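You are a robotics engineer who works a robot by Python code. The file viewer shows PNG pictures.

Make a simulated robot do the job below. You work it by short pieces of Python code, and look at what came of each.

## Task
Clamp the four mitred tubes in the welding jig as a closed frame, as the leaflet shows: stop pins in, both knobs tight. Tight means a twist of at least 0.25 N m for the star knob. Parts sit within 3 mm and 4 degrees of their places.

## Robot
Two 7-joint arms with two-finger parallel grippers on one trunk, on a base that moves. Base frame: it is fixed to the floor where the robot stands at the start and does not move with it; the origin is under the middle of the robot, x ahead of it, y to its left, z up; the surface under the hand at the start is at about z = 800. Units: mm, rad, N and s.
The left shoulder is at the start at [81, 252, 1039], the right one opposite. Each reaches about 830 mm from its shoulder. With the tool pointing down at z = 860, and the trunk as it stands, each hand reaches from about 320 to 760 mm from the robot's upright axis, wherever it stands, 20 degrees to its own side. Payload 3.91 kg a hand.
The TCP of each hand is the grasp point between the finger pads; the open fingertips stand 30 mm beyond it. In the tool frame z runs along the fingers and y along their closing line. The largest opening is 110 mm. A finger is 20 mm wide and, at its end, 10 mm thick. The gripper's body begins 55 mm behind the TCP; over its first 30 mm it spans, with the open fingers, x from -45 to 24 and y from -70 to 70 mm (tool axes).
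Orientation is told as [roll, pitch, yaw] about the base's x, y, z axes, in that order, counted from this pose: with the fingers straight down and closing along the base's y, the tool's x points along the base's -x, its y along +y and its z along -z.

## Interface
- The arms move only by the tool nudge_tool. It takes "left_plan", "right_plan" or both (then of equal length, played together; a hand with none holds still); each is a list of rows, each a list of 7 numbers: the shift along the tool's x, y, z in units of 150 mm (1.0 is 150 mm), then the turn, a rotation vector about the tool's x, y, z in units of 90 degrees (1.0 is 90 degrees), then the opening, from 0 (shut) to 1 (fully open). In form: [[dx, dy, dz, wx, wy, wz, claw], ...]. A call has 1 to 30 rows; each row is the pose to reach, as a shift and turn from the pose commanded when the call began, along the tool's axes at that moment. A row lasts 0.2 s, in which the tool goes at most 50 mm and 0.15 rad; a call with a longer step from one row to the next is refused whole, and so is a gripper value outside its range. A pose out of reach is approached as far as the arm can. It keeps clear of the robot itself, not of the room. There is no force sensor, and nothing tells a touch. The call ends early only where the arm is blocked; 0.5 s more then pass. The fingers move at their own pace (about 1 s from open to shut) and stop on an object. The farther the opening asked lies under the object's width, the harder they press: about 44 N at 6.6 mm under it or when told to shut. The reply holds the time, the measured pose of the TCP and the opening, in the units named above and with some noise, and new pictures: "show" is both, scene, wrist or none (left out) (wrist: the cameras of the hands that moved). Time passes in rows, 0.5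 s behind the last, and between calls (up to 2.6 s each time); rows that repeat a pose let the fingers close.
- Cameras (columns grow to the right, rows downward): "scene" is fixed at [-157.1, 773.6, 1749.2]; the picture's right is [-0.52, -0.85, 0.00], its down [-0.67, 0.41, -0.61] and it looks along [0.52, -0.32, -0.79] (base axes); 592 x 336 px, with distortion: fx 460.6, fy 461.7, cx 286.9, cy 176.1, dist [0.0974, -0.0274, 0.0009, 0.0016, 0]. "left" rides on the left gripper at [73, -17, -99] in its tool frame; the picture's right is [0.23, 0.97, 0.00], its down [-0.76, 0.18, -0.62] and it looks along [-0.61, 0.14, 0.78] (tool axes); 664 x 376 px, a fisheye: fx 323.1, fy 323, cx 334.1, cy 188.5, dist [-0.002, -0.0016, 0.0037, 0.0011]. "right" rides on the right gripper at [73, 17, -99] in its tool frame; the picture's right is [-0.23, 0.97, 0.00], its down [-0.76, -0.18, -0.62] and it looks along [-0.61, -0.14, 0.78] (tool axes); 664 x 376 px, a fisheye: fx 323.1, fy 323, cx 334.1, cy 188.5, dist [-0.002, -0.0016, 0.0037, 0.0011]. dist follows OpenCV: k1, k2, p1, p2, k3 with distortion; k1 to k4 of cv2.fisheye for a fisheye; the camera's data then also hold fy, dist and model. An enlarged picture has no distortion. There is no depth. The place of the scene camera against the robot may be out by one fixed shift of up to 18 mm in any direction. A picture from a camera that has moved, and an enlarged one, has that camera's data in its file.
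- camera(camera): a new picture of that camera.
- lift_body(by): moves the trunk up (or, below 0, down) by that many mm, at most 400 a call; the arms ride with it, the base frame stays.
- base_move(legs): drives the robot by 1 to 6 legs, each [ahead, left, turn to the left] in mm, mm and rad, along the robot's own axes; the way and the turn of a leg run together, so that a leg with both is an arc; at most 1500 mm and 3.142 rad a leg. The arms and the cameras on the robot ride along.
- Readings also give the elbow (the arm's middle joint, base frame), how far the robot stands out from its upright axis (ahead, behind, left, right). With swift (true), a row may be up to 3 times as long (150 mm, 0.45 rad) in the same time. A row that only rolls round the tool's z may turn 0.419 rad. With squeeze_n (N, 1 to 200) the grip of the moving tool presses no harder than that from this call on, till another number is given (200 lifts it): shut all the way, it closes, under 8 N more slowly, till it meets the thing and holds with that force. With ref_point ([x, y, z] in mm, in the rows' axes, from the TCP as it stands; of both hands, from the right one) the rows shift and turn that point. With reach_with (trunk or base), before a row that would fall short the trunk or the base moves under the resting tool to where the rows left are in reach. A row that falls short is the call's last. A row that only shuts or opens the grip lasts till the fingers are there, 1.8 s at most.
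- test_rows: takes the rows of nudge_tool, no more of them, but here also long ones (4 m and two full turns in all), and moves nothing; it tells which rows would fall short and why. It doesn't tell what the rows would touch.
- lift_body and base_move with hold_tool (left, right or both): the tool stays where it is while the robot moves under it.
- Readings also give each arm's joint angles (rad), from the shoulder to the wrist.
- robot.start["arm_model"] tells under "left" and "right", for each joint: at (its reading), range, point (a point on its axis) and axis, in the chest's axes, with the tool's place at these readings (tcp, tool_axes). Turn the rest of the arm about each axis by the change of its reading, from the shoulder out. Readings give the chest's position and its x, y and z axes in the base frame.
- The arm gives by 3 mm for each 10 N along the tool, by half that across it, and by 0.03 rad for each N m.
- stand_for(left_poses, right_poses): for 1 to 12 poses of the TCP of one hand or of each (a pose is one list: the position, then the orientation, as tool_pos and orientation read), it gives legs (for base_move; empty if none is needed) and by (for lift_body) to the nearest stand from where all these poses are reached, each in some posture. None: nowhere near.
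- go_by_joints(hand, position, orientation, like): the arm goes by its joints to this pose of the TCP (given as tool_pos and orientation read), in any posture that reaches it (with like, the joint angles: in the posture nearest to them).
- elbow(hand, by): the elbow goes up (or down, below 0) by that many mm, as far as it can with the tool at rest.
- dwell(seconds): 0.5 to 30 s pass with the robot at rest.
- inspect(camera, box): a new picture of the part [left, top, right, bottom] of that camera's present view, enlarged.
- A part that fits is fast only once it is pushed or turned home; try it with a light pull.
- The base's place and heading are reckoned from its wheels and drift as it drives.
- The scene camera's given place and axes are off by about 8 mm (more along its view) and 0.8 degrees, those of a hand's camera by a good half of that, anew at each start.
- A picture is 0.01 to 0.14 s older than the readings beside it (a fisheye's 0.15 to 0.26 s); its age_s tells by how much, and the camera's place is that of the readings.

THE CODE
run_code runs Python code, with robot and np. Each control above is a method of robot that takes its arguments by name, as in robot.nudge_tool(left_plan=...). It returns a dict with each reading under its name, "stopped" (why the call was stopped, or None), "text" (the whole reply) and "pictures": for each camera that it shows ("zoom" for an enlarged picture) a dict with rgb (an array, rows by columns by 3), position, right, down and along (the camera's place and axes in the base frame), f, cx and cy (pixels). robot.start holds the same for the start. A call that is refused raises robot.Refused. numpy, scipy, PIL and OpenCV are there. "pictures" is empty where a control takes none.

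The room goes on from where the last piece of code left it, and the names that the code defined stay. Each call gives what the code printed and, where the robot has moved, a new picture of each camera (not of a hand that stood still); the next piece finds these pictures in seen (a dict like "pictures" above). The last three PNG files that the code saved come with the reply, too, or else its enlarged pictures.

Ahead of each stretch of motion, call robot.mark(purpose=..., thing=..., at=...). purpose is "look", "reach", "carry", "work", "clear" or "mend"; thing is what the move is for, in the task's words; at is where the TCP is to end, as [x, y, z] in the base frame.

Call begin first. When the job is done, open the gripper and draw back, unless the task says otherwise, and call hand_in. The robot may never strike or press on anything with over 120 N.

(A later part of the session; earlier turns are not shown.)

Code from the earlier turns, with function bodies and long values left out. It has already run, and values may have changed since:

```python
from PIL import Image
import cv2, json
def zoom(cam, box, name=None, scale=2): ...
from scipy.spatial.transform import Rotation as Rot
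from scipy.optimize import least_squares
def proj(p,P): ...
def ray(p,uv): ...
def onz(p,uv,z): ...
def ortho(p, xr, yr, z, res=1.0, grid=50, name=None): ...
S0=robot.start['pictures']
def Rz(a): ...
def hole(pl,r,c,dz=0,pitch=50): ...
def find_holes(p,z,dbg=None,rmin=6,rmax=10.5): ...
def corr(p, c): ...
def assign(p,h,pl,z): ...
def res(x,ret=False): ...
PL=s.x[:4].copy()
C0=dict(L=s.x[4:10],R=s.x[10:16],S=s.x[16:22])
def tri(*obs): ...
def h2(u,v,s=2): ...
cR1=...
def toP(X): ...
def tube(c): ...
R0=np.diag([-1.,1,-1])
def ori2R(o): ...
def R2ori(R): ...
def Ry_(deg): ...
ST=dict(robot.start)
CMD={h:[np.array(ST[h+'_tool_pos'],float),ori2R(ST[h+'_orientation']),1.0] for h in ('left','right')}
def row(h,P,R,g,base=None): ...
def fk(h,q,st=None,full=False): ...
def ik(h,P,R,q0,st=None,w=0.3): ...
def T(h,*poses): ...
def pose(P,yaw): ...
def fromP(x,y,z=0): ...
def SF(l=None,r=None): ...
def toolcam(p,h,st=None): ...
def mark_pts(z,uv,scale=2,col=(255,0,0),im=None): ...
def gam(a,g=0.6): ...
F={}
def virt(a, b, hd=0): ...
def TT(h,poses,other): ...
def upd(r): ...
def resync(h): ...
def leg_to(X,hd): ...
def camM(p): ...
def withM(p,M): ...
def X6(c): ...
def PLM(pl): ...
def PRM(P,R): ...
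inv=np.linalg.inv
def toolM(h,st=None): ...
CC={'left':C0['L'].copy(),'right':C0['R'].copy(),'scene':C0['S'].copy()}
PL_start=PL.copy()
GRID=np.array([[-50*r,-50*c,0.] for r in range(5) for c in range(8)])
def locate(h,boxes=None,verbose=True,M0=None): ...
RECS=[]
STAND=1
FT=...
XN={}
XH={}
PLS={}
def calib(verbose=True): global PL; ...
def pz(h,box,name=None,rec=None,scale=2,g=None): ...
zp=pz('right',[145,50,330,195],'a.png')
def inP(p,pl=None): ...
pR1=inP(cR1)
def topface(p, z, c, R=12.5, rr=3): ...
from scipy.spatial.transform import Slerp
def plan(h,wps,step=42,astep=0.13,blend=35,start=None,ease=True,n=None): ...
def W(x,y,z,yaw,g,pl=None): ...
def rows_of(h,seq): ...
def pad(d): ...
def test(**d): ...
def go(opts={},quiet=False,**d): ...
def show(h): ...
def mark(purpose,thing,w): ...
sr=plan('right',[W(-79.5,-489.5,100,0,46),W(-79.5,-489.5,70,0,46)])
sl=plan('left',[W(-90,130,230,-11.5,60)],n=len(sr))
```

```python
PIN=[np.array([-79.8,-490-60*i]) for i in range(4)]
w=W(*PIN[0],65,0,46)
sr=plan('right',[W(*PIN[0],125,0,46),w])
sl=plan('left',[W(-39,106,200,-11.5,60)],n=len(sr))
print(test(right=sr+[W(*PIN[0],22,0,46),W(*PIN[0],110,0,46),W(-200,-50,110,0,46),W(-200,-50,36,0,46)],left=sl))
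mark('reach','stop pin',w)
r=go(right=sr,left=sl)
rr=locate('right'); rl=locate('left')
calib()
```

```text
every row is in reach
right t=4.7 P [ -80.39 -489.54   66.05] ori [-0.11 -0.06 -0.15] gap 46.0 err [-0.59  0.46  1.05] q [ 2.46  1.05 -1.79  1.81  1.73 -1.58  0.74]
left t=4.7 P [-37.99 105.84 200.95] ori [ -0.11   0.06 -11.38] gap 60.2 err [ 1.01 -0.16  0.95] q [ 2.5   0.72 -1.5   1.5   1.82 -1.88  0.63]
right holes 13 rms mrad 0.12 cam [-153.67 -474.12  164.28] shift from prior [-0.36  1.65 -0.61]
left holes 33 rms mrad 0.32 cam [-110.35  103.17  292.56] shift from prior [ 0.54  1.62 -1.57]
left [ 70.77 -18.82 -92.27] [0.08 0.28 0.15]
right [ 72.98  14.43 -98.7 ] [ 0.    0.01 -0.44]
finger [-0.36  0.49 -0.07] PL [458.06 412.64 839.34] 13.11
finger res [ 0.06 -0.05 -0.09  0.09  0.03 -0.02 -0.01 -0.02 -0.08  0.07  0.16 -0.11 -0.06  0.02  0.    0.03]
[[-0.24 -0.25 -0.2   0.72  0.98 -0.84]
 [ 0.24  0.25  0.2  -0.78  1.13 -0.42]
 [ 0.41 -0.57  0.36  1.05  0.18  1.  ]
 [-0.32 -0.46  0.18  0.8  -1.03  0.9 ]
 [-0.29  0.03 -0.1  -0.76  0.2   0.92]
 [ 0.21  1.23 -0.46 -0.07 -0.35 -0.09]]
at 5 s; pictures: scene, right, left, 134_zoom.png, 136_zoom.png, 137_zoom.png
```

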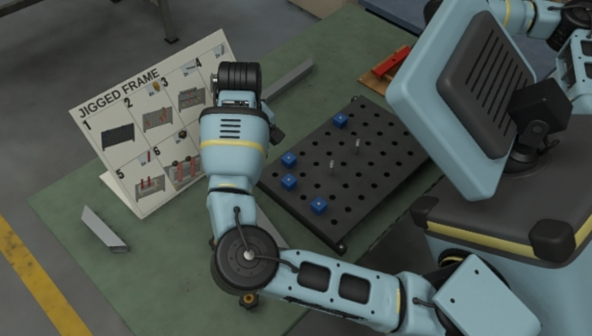

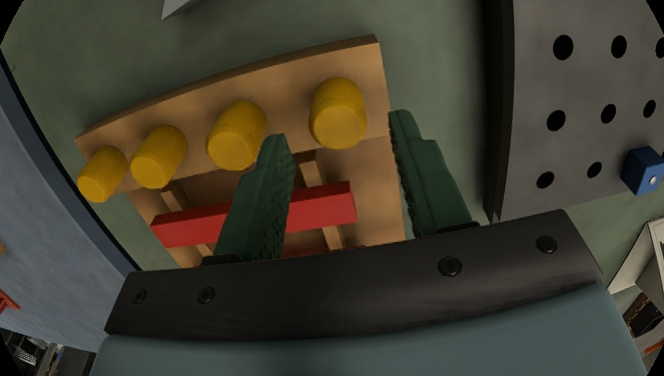

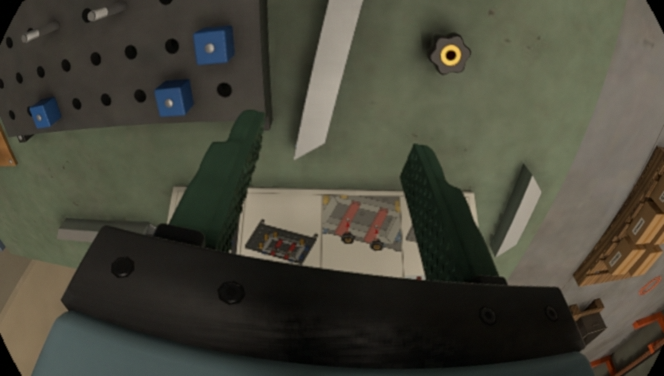

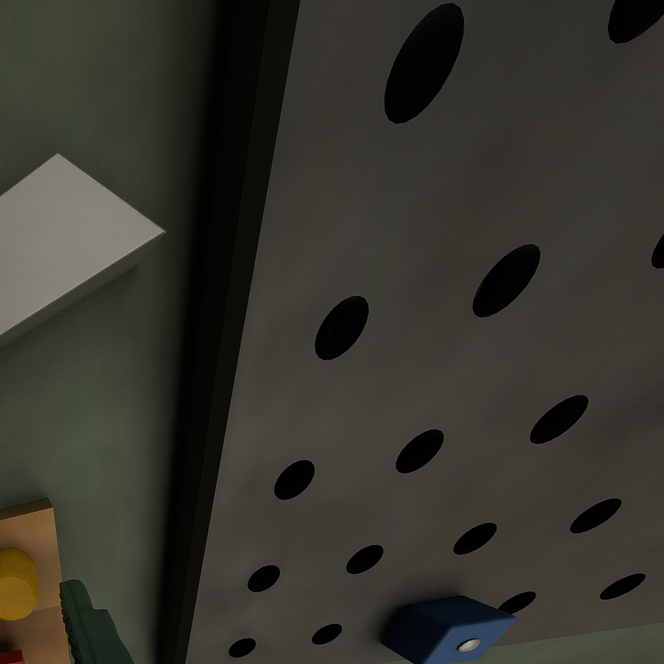

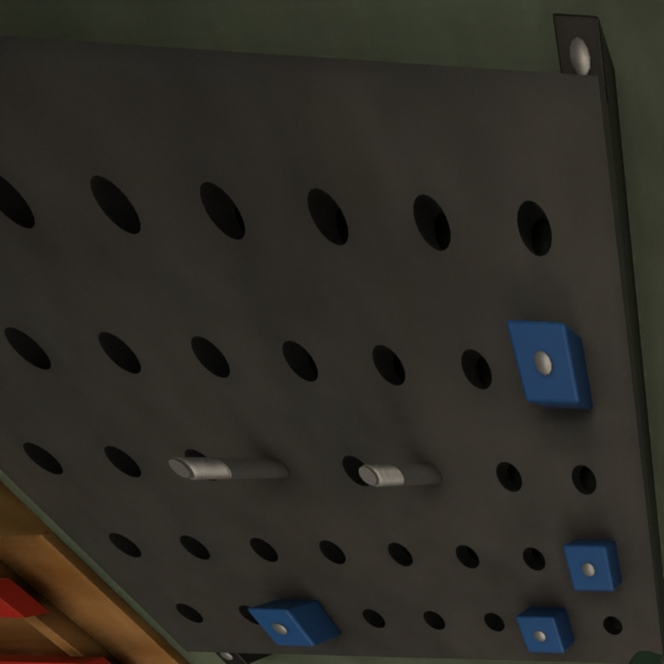

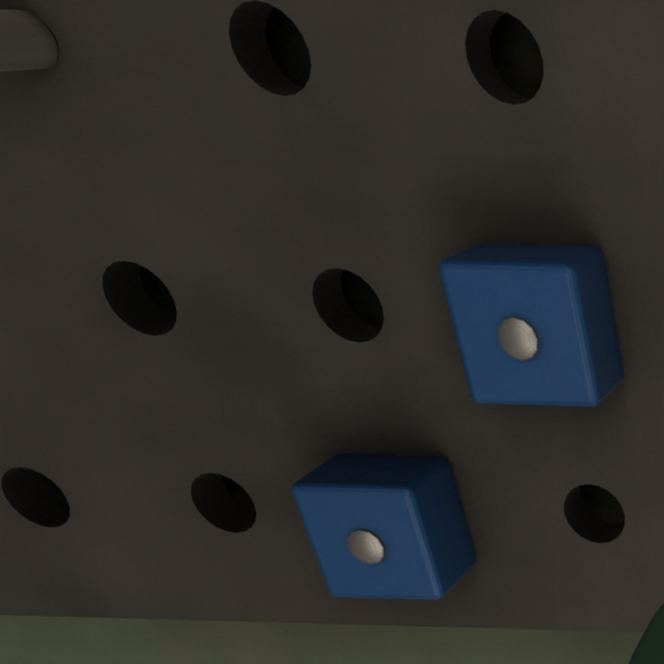

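```python
def tcpP(rec): return rec['M']@inv(XH[rec['h']])
def pr(nm,M): print(nm,M[:3,3],'ori',np.degrees(R2ori(M[:3,:3])))
pr('tcp',tcpP(rr))
zq=pz('right',[295,65,385,160],None,rr)
for z in (20.5,21,21.5,22): print(z,topface(zq,z,[-80,-490],12.2)[:2],topface(zp,z,[-80,-490],12.2)[:2])
def circ(c,r,z,n=48):
    t=np.linspace(0,2*np.pi,n,endpoint=False); return np.c_[c[0]+r*np.cos(t),c[1]+r*np.sin(t),np.full(n,z)]
c,_,_=topface(zq,21,[-80,-490],12.2)
im=cv2.resize(gam(zq['rgb'],.8),None,fx=2,fy=2,interpolation=cv2.INTER_CUBIC)
def dots(im,p,P,col=(0,0,255),s=2,r=2):
    for u,v in proj(p,P): cv2.circle(im,(int(round(((u+.5)*s-.5)*8)),int(round(((v+.5)*s-.5)*8))),r*8,col,-1,cv2.LINE_AA,3)
dots(im,zq,circ(c,12.2,21)); dots(im,zq,circ(c,15,15),(255,0,0)); dots(im,zq,circ(c,15,-15),(0,255,255))
Image.fromarray(im).save('a.png')
```

```text
tcp [ -80.66 -488.96   65.67] ori [-0.15 -0.04 -0.11]
20.5 (array([ -79.25, -490.11]), np.float64(12.430648564242635)) (array([ -79.73, -490.22]), np.float64(12.219190681764621))
21 (array([ -79.51, -490.05]), np.float64(12.38337486592696)) (array([ -79.9 , -490.07]), np.float64(12.200188031667826))
21.5 (array([ -79.77, -490.01]), np.float64(12.33492393152468)) (array([ -80.06, -489.91]), np.float64(12.194193782198782))
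22 (array([ -80.02, -489.94]), np.float64(12.29659922406714)) (array([ -80.22, -489.77]), np.float64(12.190437557073086))
at 5 s; pictures: a.png
```

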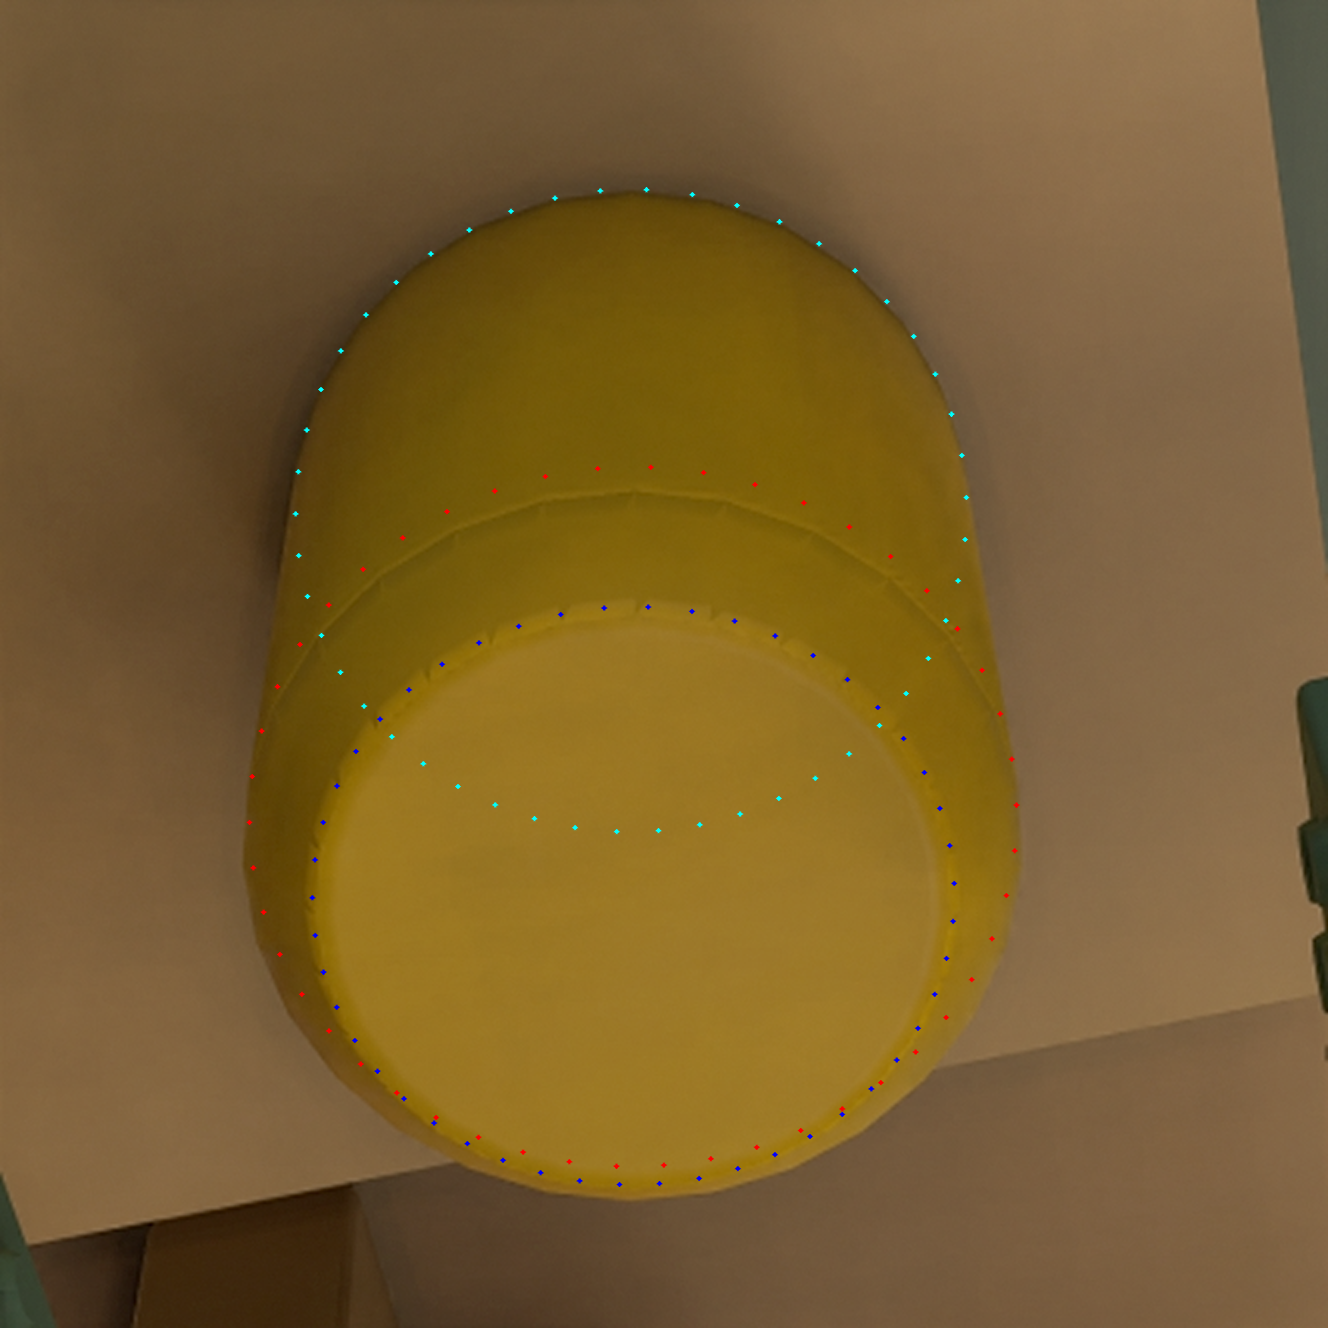

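```python
PIN=[np.array([-80.,-490-60*i]) for i in range(4)]
def vis(h,rec):
    M=PLM(PL)@tcpP(rec); CMD[h][0]=M[:3,3].copy(); CMD[h][1]=M[:3,:3].copy()
def grip(h,g): return (CMD[h][0],CMD[h][1],g/110)
def setg(w,g): return (w[0],w[1],g/110)
vis('right',rr)
w=W(*PIN[0],22,0,46)
mark('reach','stop pin',w)
s=plan('right',[w],step=25)
r=go(right=s+[w,setg(w,0)])
if 26<ST['right_finger_gap']<32:
    w=W(-200,-50,72,0,0); mark('carry','stop pin',w)
    s1=plan('right',[W(*PIN[0],52,0,0)],step=15,ease=False)
    s2=plan('right',[W(*PIN[0],112,0,0),W(-200,-70,112,0,0),w],start=s1[-1])
    r=go(right=s1+s2)
    rr=locate('right'); pr('tcp',tcpP(rr))
    zq=pz('right',[270,60,410,230],'a.png',rr,g=.8)
```

```text
right t=6.2 P [ -79.78 -490.02   22.06] ori [-0.11  0.06  0.24] gap 29.5 err [ 0.22 -0.02  0.06] q [ 2.38  1.05 -1.81  1.82  1.66 -1.5   0.74]
right t=10.3 P [-201.47  -50.97   72.26] ori [-0.11 -0.06  0.24] gap 29.5 err [-1.47 -0.97  0.26] q [ 2.48 -0.04 -1.69  1.69  1.88 -1.41  1.68]
right holes 17 rms mrad 0.07 cam [-273.72  -35.83  171.21] shift from prior [-0.49  0.32  0.15]
tcp [-200.74  -50.37   72.52] ori [-0.21  0.04  0.2 ]
at 10 s; pictures: scene, right, a.png
```

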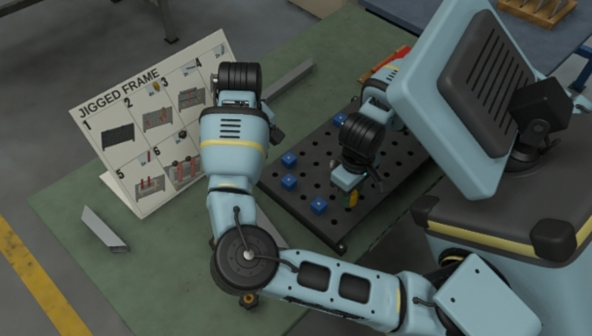

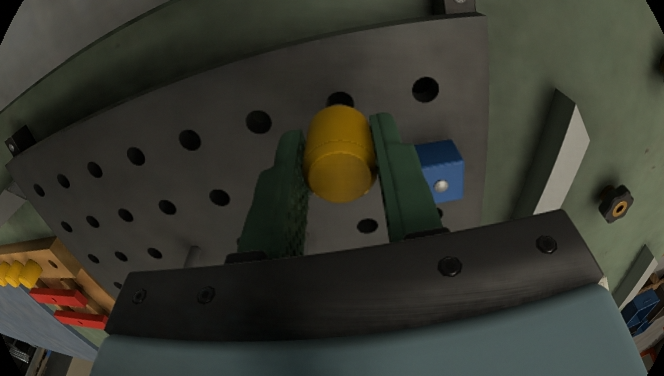

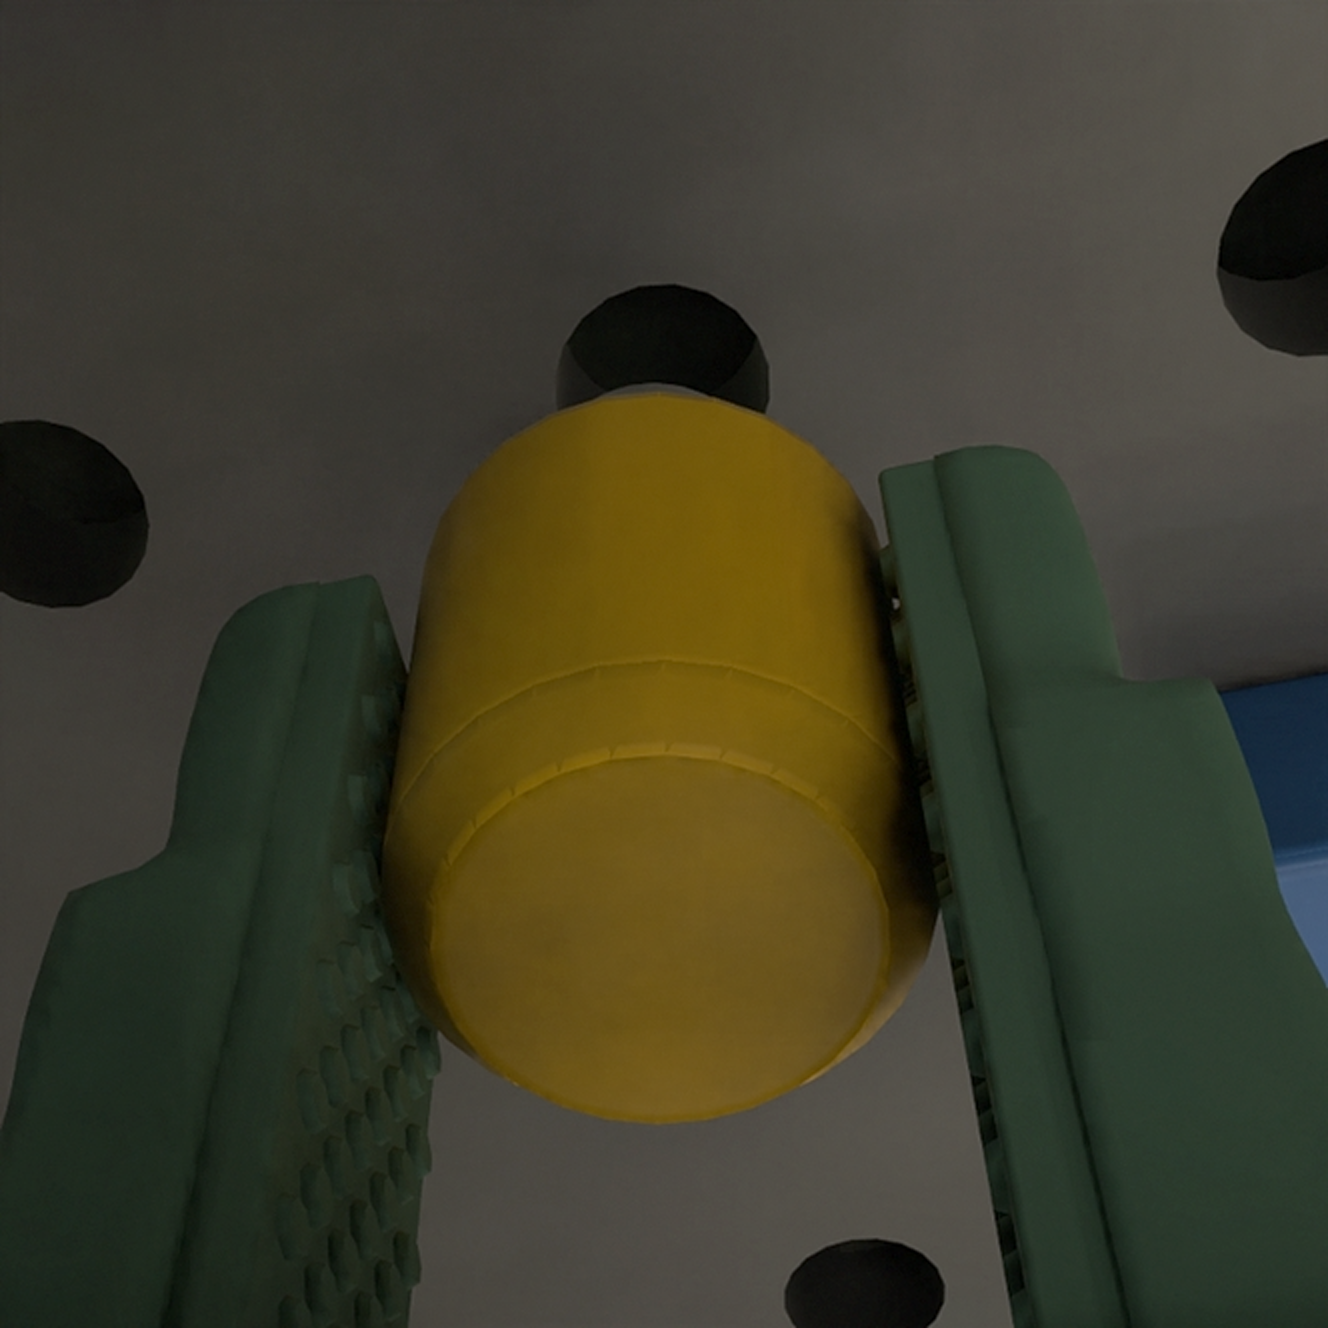

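```python
def edgefit(views,model,x0,scale,prior=None,rng=(14,6,3),chan=None,minstr=1.0,name=None,g=0.8,x_prior=None):
    """model(x,p) -> (P, Tn): 3D edge points and tangent directions. views: list of pictures."""
    x=np.array(x0,float); xp=x.copy() if x_prior is None else np.array(x_prior,float)
    ims=[cv2.GaussianBlur(np.sqrt(p['rgb'].astype(np.float32)*255),(0,0),1.0) for p in views]
    for R_ in rng:
        obs=[]
        for p,im in zip(views,ims):
            P,Tn=model(x,p); uv=proj(p,P); t=proj(p,P+0.1*Tn)-uv; t/=np.linalg.norm(t,axis=1,keepdims=True)+1e-12; n=np.c_[-t[:,1],t[:,0]]
            d=np.arange(-R_-1,R_+1.01,0.25); v=0
            for o in (-2,-1,0,1,2):
                q=(uv[:,None]+d[None,:,None]*n[:,None]+o*t[:,None]).astype(np.float32)
                v=v+cv2.remap(im,q[...,0],q[...,1],cv2.INTER_CUBIC,borderMode=cv2.BORDER_REPLICATE)/5
            gr=np.linalg.norm(v[:,8:]-v[:,:-8],axis=2)/2; dd=d[4:-4]; k=gr.argmax(1); st=gr.max(1)
            H,W_=im.shape[:2]
            ok=(st>minstr)&(k>0)&(k<len(dd)-1)&(uv[:,0]>4)&(uv[:,1]>4)&(uv[:,0]<W_-5)&(uv[:,1]<H-5)
            obs.append((p,ok,uv+dd[k][:,None]*n,n))
        def f(x):
            out=[((proj(p,model(x,p)[0])-e)*n).sum(1)[ok] for p,ok,e,n in obs]
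            if prior is not None: out.append((x-xp)/np.array(prior))
            return np.concatenate(out)
        s=least_squares(f,x,x_scale=scale,loss='cauchy',f_scale=max(0.7,R_/5)); x=s.x
    if name:
        out=[]
        for p,ok,e,n in obs:
            sc=2 if len(views)==1 else 1
            im=cv2.resize(gam(p['rgb'],g),None,fx=sc,fy=sc,interpolation=cv2.INTER_CUBIC); P=model(x,p)[0]
            dots(im,p,P[ok],(0,255,255),sc,sc); 
            if (~ok).any(): dots(im,p,P[~ok],(255,0,0),sc,sc)
            out.append(im)
        H=max(o.shape[0] for o in out); out=[np.pad(o,((0,H-o.shape[0]),(0,0),(0,0))) for o in out]
        Image.fromarray(np.hstack(out)).save(name)
    return x,np.median(abs(s.fun)),int(sum(o[1].sum() for o in obs))
def arc(r,z,a0,a1,n):
    t=np.radians(np.linspace(a0,a1,n)); return np.c_[r*np.cos(t),r*np.sin(t),np.full(n,z)],np.c_[-np.sin(t),np.cos(t),np.zeros(n)]
def pinfit(p,T0,name=None):
    # T0: TCP pose in the jig frame; x = top centre, tilt
    c=T0[:3,3]; az=np.degrees(np.arctan2(*(p['position']-c)[[1,0]]))
    parts=[arc(14.9,-36,az-65,az+65,40),arc(12.4,0,az+180-42,az+180+42,26),arc(14.9,-4,az-60,az+60,24),arc(12.4,0,az-70,az+70,20)]
    parts=[parts[0],parts[1]]
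    P=np.vstack([a for a,b in parts]); Tn=np.vstack([b for a,b in parts])
    def model(x,p):
        R=Rot.from_rotvec([x[3],x[4],0]).as_matrix(); return P@R.T+x[:3],Tn@R.T
    tl=Rot.from_matrix(T0[:3,:3]@R0).as_euler('zyx')
    ax=-T0[:3,2]
    x,e,n=edgefit([p],model,[*c,-ax[1],ax[0]],[1,1,1,.01,.01],prior=[1,1,0.4,.004,.004],rng=(16,6,3),name=name)
    R=Rot.from_rotvec([x[3],x[4],0]).as_matrix(); tip=x[:3]+R@[0,0,-50]
    print('pin top',x[:3],'tilt',np.degrees(x[3:]),'shank',tip,'in tool',T0[:3,:3].T@(tip-c),'res',round(e,2),n)
    return tip
tip=pinfit(zq,tcpP(rr),'a.png')
zs=withM(zoom('scene',[330,165,385,220],'b.png'),inv(PLM(PL_start))@camM(S0['scene'])@X6(C0['S']))
```

```text
pin top [-200.42  -50.58   71.2 ] tilt [-0.18 -0.02] shank [-200.4   -50.74   21.2 ] in tool [-0.37 -0.19 51.32] res 0.35 60
at 10 s; pictures: a.png, b.png
```

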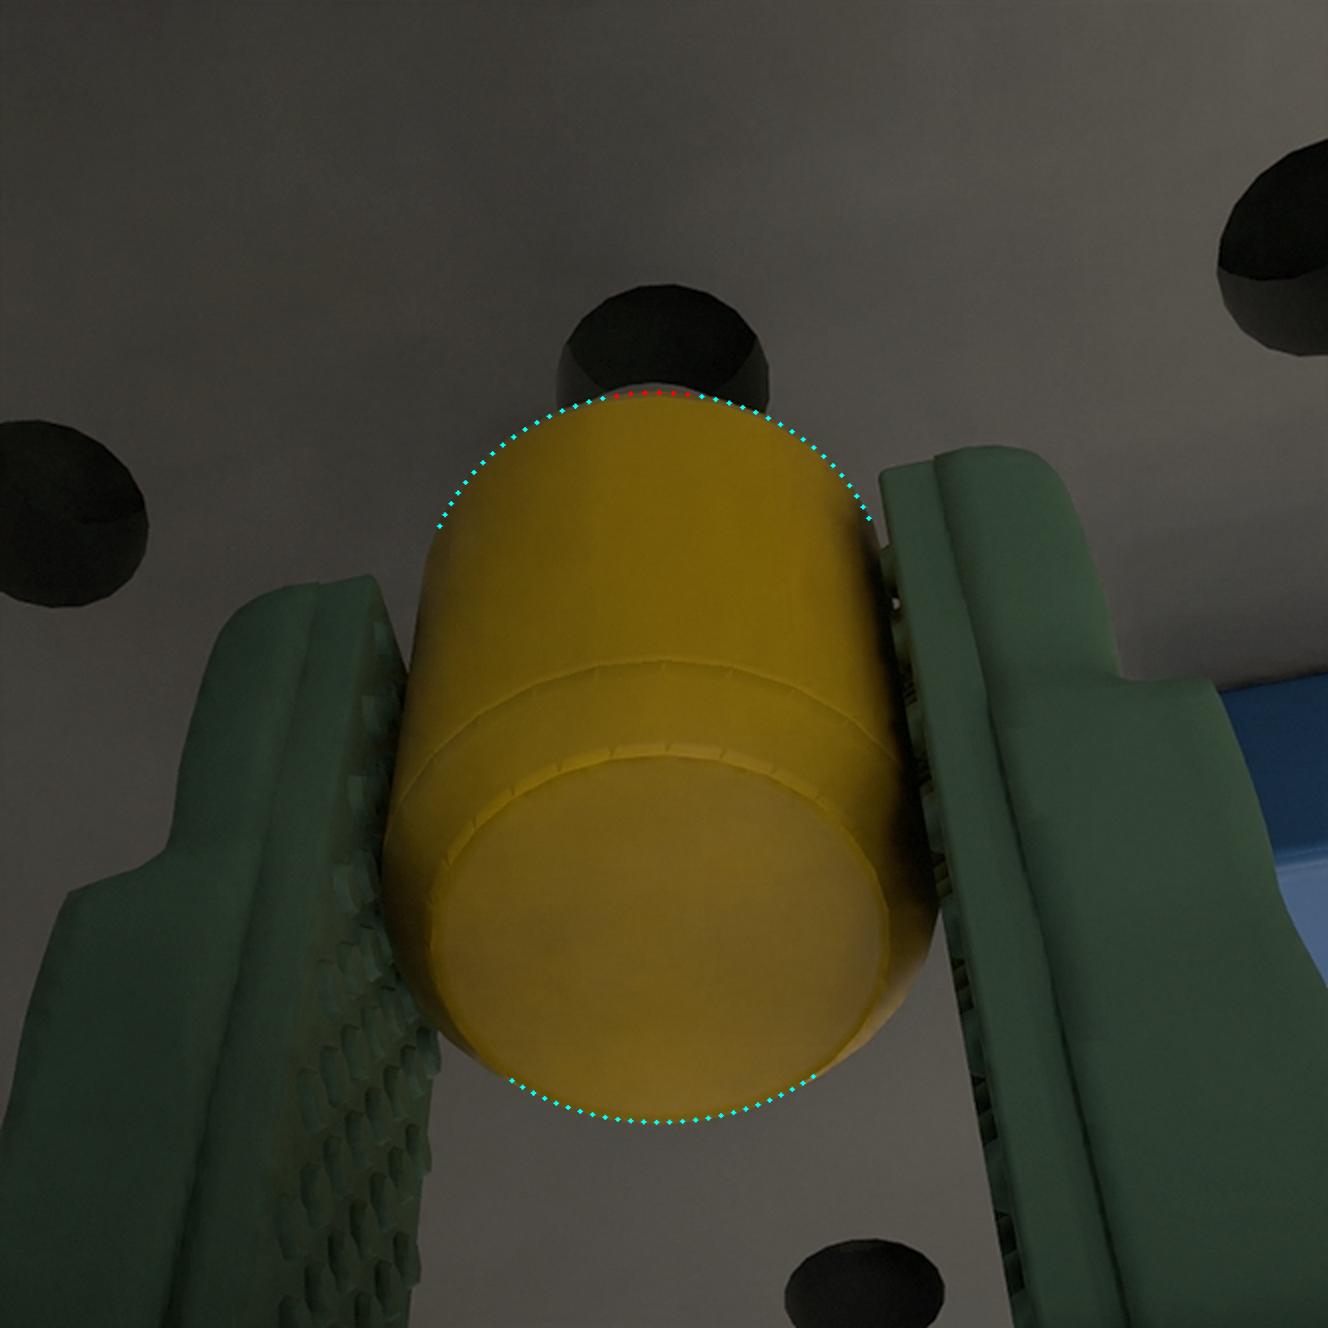

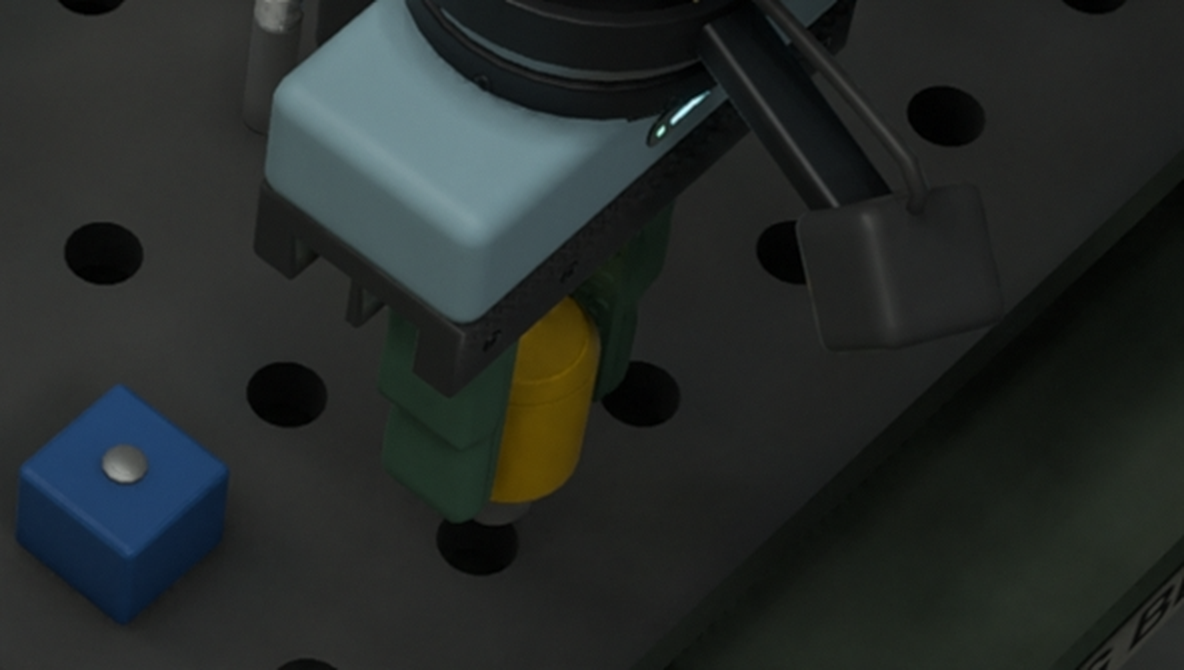

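```python
def insert_pin(h,rec,tip,tgt,press=2.0):
    Tm=tcpP(rec); vis(h,rec); yaw=np.degrees(R2ori(Tm[:3,:3])[2])
    off=Tm[:3,:3].T@(tip-Tm[:3,3])
    Rn=Ry_(yaw); d=Rn@off
    x,y=np.array(tgt)-d[:2]; zf=-14-d[2]
    w=W(x,y,zf-press,yaw,0); mark('work','stop pin',w)
    zs_=[z for z in (zf+28,zf+23,zf+17,zf+10,zf+4,zf,zf-press) if z<Tm[2,3]-1]
    r=go(**{h:[W(x,y,z,yaw,0) for z in zs_]})
    rec=locate(h); pr('tcp',tcpP(rec)); print('wanted',x,y,zf)
    z=pz(h,[270,60,410,230],None,rec); pinfit(z,tcpP(rec),'a.png')
    return rec
rr=insert_pin('right',rr,tip,(-200,-50))
```

```text
right t=12.1 P [-200.46  -49.26   35.86] ori [ 0.11 -0.11 -0.05] gap 29.5 err [-0.08  0.56  0.55] q [ 2.42 -0.05 -1.74  1.7   1.81 -1.36  1.7 ]
right holes 13 rms mrad 0.11 cam [-273.14  -35.33  134.93] shift from prior [ 0.17  1.11 -0.72]
tcp [-199.98  -49.58   36.33] ori [ 0.05 -0.09  0.07]
wanted -200.37442466745387 -49.81591784220448 37.31535137681459
pin top [-199.7   -49.8    35.13] tilt [-0.02 -0.11] shank [-199.6   -49.82  -14.87] in tool [-0.3  -0.28 51.2 ] res 0.28 65
at 12 s; pictures: scene, right, a.png
```

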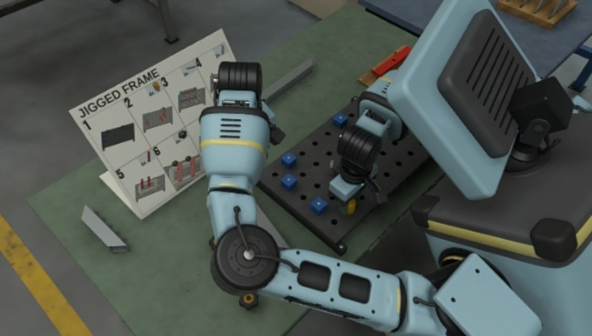

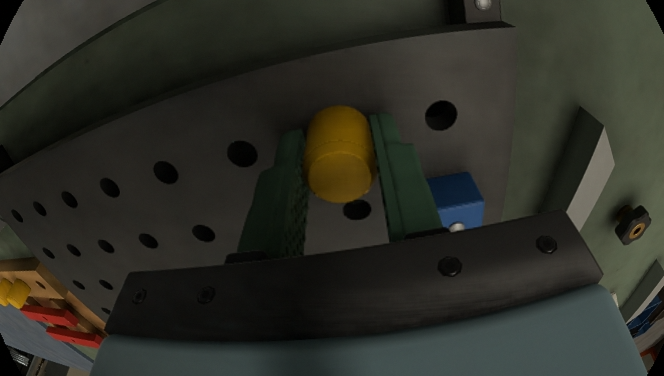

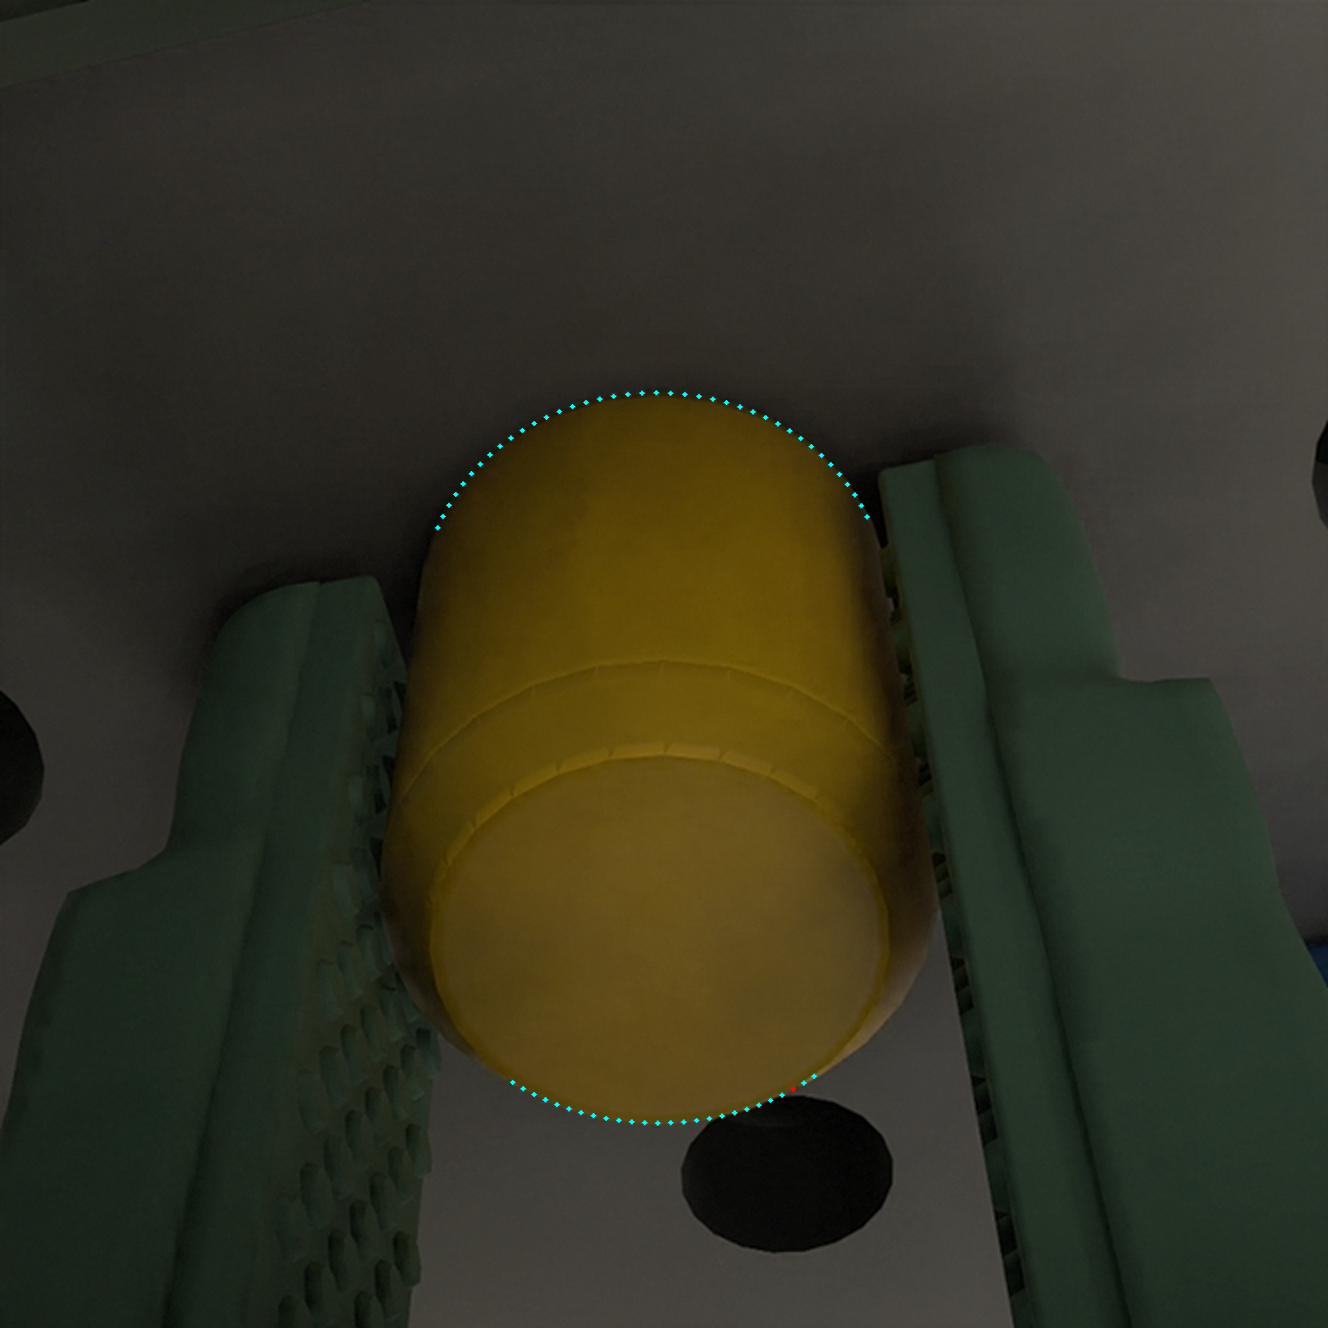

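```python
def dz(h,d,g=None): return (CMD[h][0]+[0,0,d],CMD[h][1],CMD[h][2] if g is None else g/110)
mark('work','stop pin',dz('right',-5))
go(right=[dz('right',-2.5),dz('right',-5)])
rr=locate('right'); pr('tcp',tcpP(rr)); pinfit(pz('right',[270,60,410,230],None,rr),tcpP(rr))
mark('work','stop pin',dz('right',8))
go(right=[dz('right',5),dz('right',8)])
rr=locate('right'); pr('tcp',tcpP(rr)); pinfit(pz('right',[270,60,410,230],None,rr),tcpP(rr),'a.png')
```

```text
right t=12.7 P [-200.46  -49.26   35.86] ori [ 0.23 -0.11 -0.05] gap 29.5 err [-0.08  0.56  5.55] q [ 2.42 -0.05 -1.74  1.7   1.81 -1.36  1.7 ]
right holes 14 rms mrad 0.10 cam [-273.12  -35.44  134.73] shift from prior [ 0.21  1.1  -0.92]
tcp [-199.94  -49.64   36.14] ori [ 0.1  -0.1   0.05]
pin top [-199.67  -49.87   34.94] tilt [-0.03 -0.12] shank [-199.56  -49.89  -15.06] in tool [-0.29 -0.34 51.2 ] res 0.25 65
right t=13.4 P [-199.33  -49.72   37.06] ori [ 0.23 -0.11 -0.05] gap 29.5 err [ 1.04  0.09 -1.25] q [ 2.42 -0.05 -1.74  1.71  1.81 -1.36  1.7 ]
right holes 14 rms mrad 0.08 cam [-272.93  -35.3   134.87] shift from prior [ 0.27  1.99 -1.68]
tcp [-199.89  -49.58   36.19] ori [ 0.05 -0.03  0.05]
pin top [-199.61  -49.77   35.01] tilt [-0.06 -0.04] shank [-199.58  -49.82  -14.99] in tool [-0.29 -0.29 51.17] res 0.28 65
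at 13 s; pictures: scene, a.png
```

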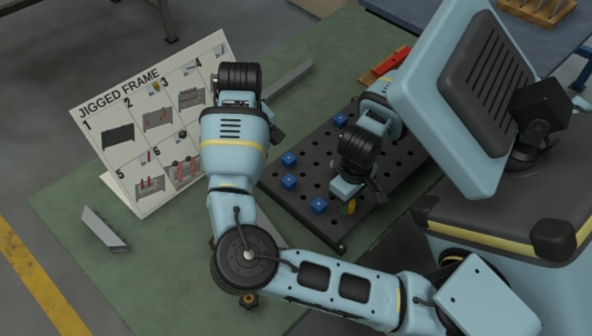

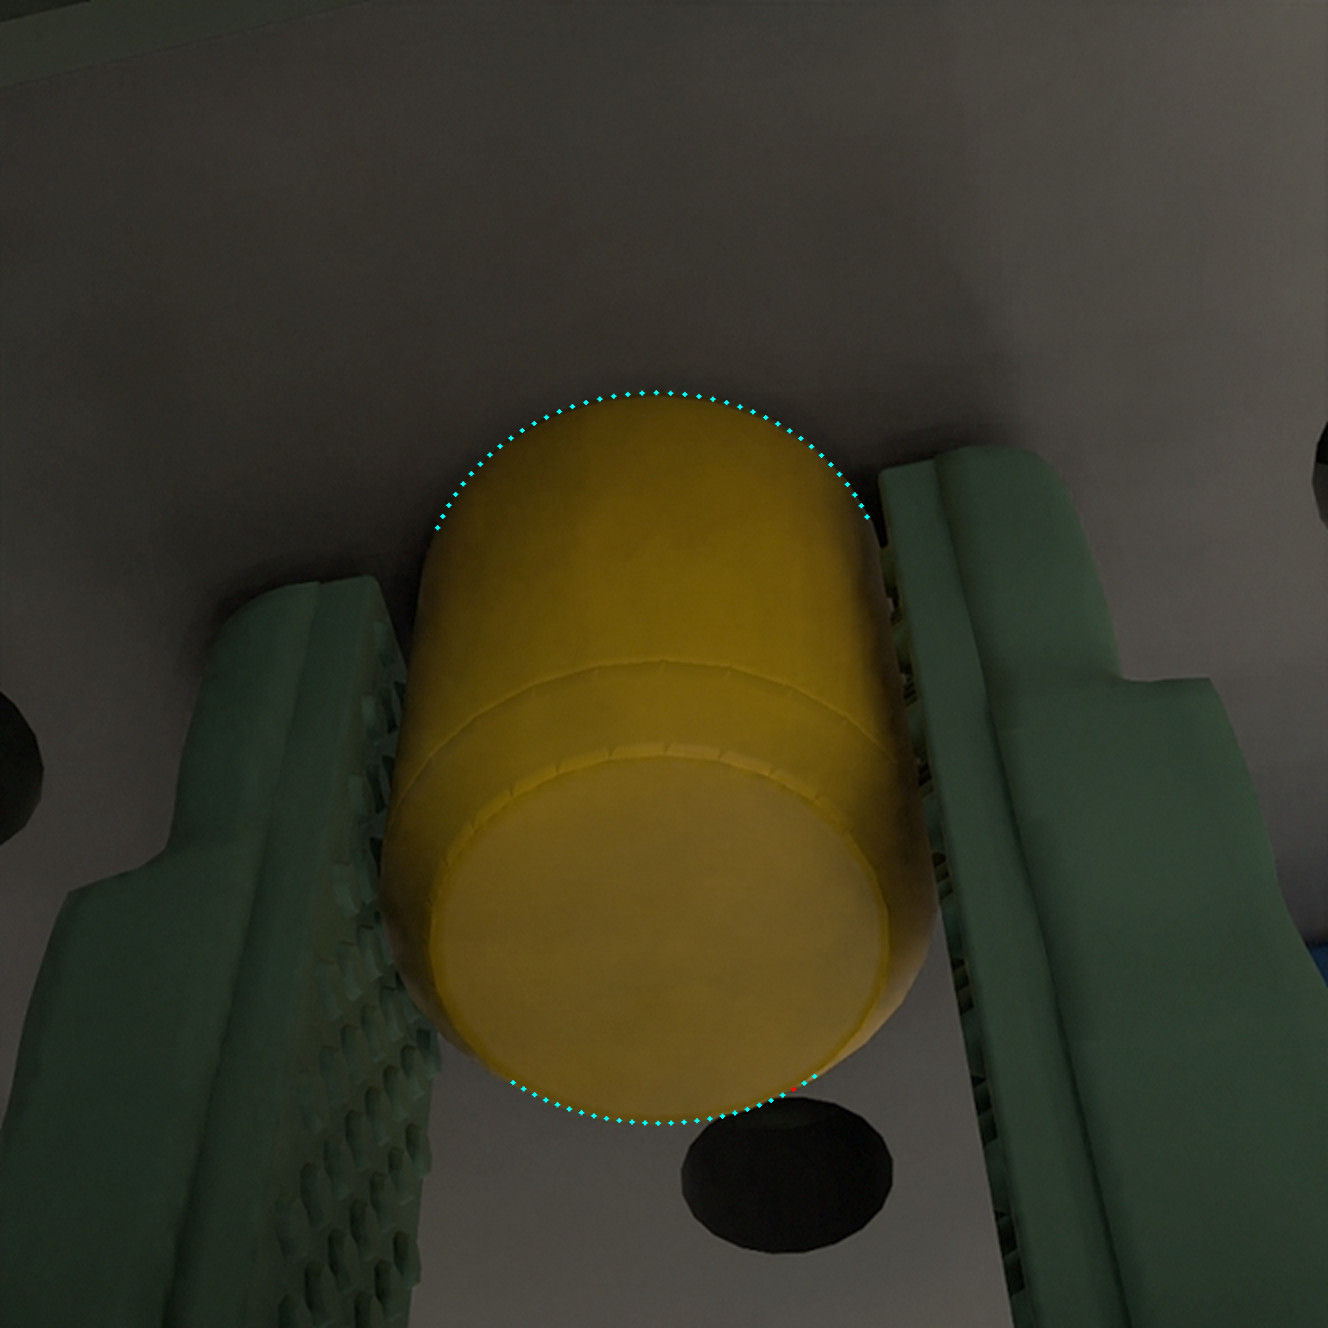

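```python
rr=locate('right'); pr('tcp',tcpP(rr)); pinfit(pz('right',[270,60,410,230],None,rr),tcpP(rr))
print(rr['full']['age_s'], (inv(PLM(PL))@PRM(*CMD['right'][:2]))[:3,3])
print(robot.camera(camera='right')['text'])
```

```text
right holes 14 rms mrad 0.07 cam [-272.92  -35.3   134.86] shift from prior [ 0.27  2.   -1.69]
tcp [-199.88  -49.57   36.18] ori [ 0.05 -0.03  0.05]
pin top [-199.6   -49.75   34.99] tilt [-0.09 -0.04] shank [-199.56  -49.83  -15.01] in tool [-0.29 -0.3  51.19] res 0.26 65
0.199 [-200.37  -49.82   38.32]
taken
at 13 s; pictures: 171_zoom.png, 172_zoom.png, 173_zoom.png
```

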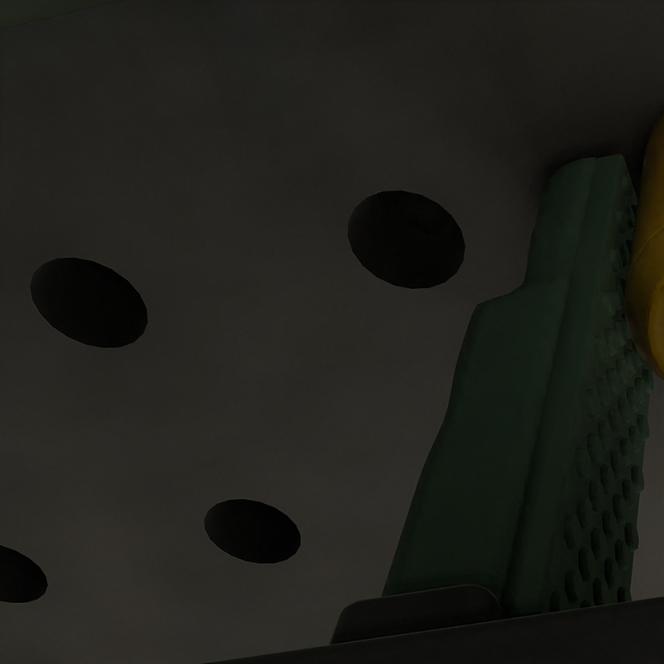

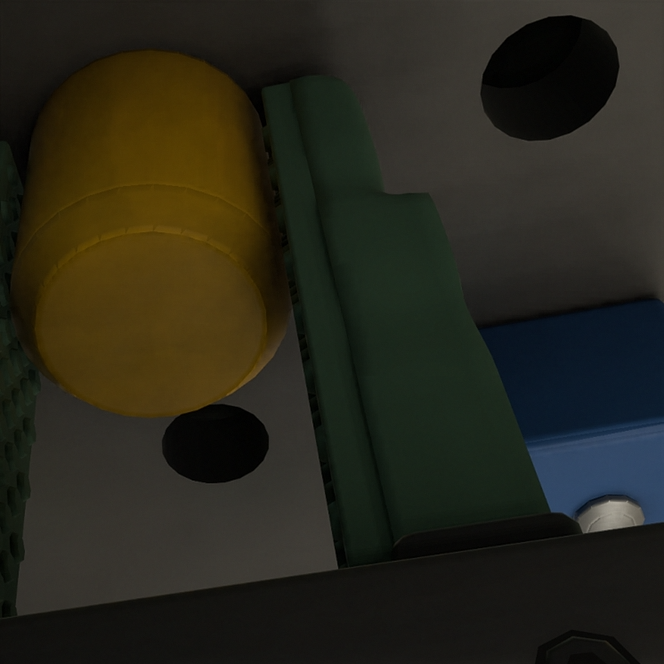

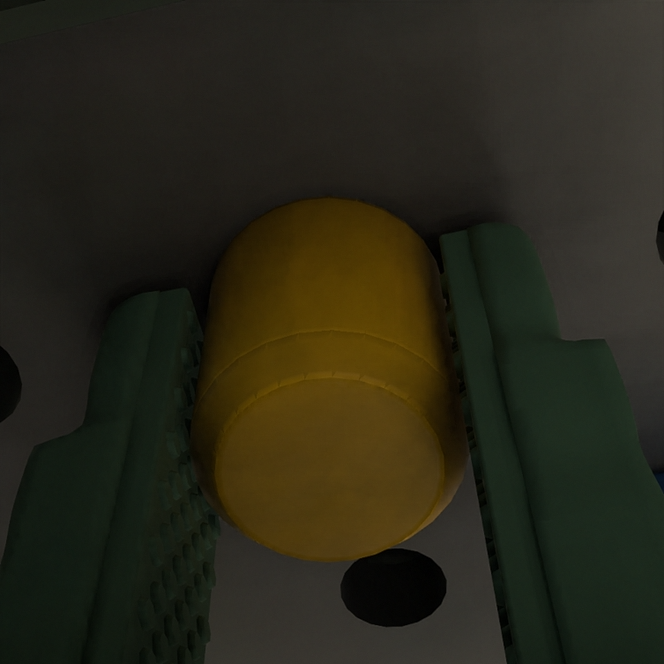

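```python
def curP(h):
    M=inv(PLM(PL))@PRM(*CMD[h][:2]); return M[:3,3],np.degrees(R2ori(M[:3,:3])[2])
def release(h,thing,g,up=40):
    c,yaw=curP(h); w0=grip(h,g); w=W(c[0],c[1],c[2]+up,yaw,g)
    return w0,w
def next_pin(i,tgt,zc=100):
    h='right'; c,yaw=curP(h)
    mark('clear','stop pin',grip(h,46)); go(right=[grip(h,46)],quiet=True)
    w=W(*PIN[i],23,0,46); mark('reach','stop pin',w)
    s=plan(h,[W(c[0],c[1],zc+5,0,46),W(*PIN[i],zc,0,46),W(*PIN[i],50,0,46)],blend=30)
    s+= [W(*PIN[i],35,0,46),W(*PIN[i],26,0,46),w,setg(w,0)]
    print(len(s)); go(right=s)
    if not 27<ST['right_finger_gap']<32: return None,None
    w=W(*tgt,70,0,0); mark('carry','stop pin',w)
    s1=plan(h,[W(*PIN[i],52,0,0)],step=15,ease=False)
    s2=plan(h,[W(*PIN[i],115,0,0),W(tgt[0],tgt[1],115,0,0),w],start=s1[-1],blend=25)
    go(right=s1+s2)
    rec=locate(h); pr('tcp',tcpP(rec))
    return rec,pinfit(pz(h,[270,60,410,230],None,rec),tcpP(rec),'a.png')
def insert_pin(h,rec,tip,tgt,press=6.0):
    Tm=tcpP(rec); vis(h,rec); yaw=np.degrees(R2ori(Tm[:3,:3])[2])
    off=Tm[:3,:3].T@(tip-Tm[:3,3]); d=Ry_(yaw)@off
    x,y=np.array(tgt)+[0.3,0.15]-d[:2]; zf=-15-d[2]
    w=W(x,y,zf-press,yaw,0); mark('work','stop pin',w)
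    zs_=[z for z in (zf+28,zf+23,zf+17,zf+10,zf+4,zf-1,zf-press) if z<Tm[2,3]-1]
    go(**{h:[W(x,y,z,yaw,0) for z in zs_]})
    rec=locate(h); z0=tcpP(rec)[2,3]; print('wanted',x,y,zf); pr('tcp',tcpP(rec))
    t=pinfit(pz(h,[270,60,410,230],None,rec),tcpP(rec))
    if t[2]>-14: print('NOT SEATED'); return rec
    w=W(x,y,z0+2.7,yaw,0); mark('work','stop pin',w); go(**{h:[W(x,y,z0,yaw,0),w]})
    rec=locate(h); print('rose by',tcpP(rec)[2,3]-z0)
    pinfit(pz(h,[270,60,410,230],None,rec),tcpP(rec),'a.png')
    return rec
rr,tip=next_pin(1,(-200,-250))
```

```text
21
right t=18.8 P [ -79.9  -550.05   18.96] ori [ 0.11 -0.11  0.24] gap 29.3 err [ 0.1  -0.05 -4.04] q [ 2.37  1.16 -1.81  1.75  1.65 -1.5   0.57]
right t=22.1 P [-202.74 -249.97   67.66] ori [ 0.11 -0.11  0.24] gap 29.3 err [-2.74  0.03 -2.34] q [ 2.51  0.57 -1.74  2.19  1.82 -1.42  1.57]
right holes 14 rms mrad 0.08 cam [-275.75 -235.2   168.21] shift from prior [-0.31  0.45  2.47]
tcp [-202.49 -249.2    69.65] ori [ 0.23 -0.16  0.03]
pin top [-202.08 -249.43   71.18] tilt [ 0.18 -0.17] shank [-201.94 -249.27   21.18] in tool [-0.42 -0.27 48.47] res 0.24 62
at 22 s; pictures: scene, right, a.png
```

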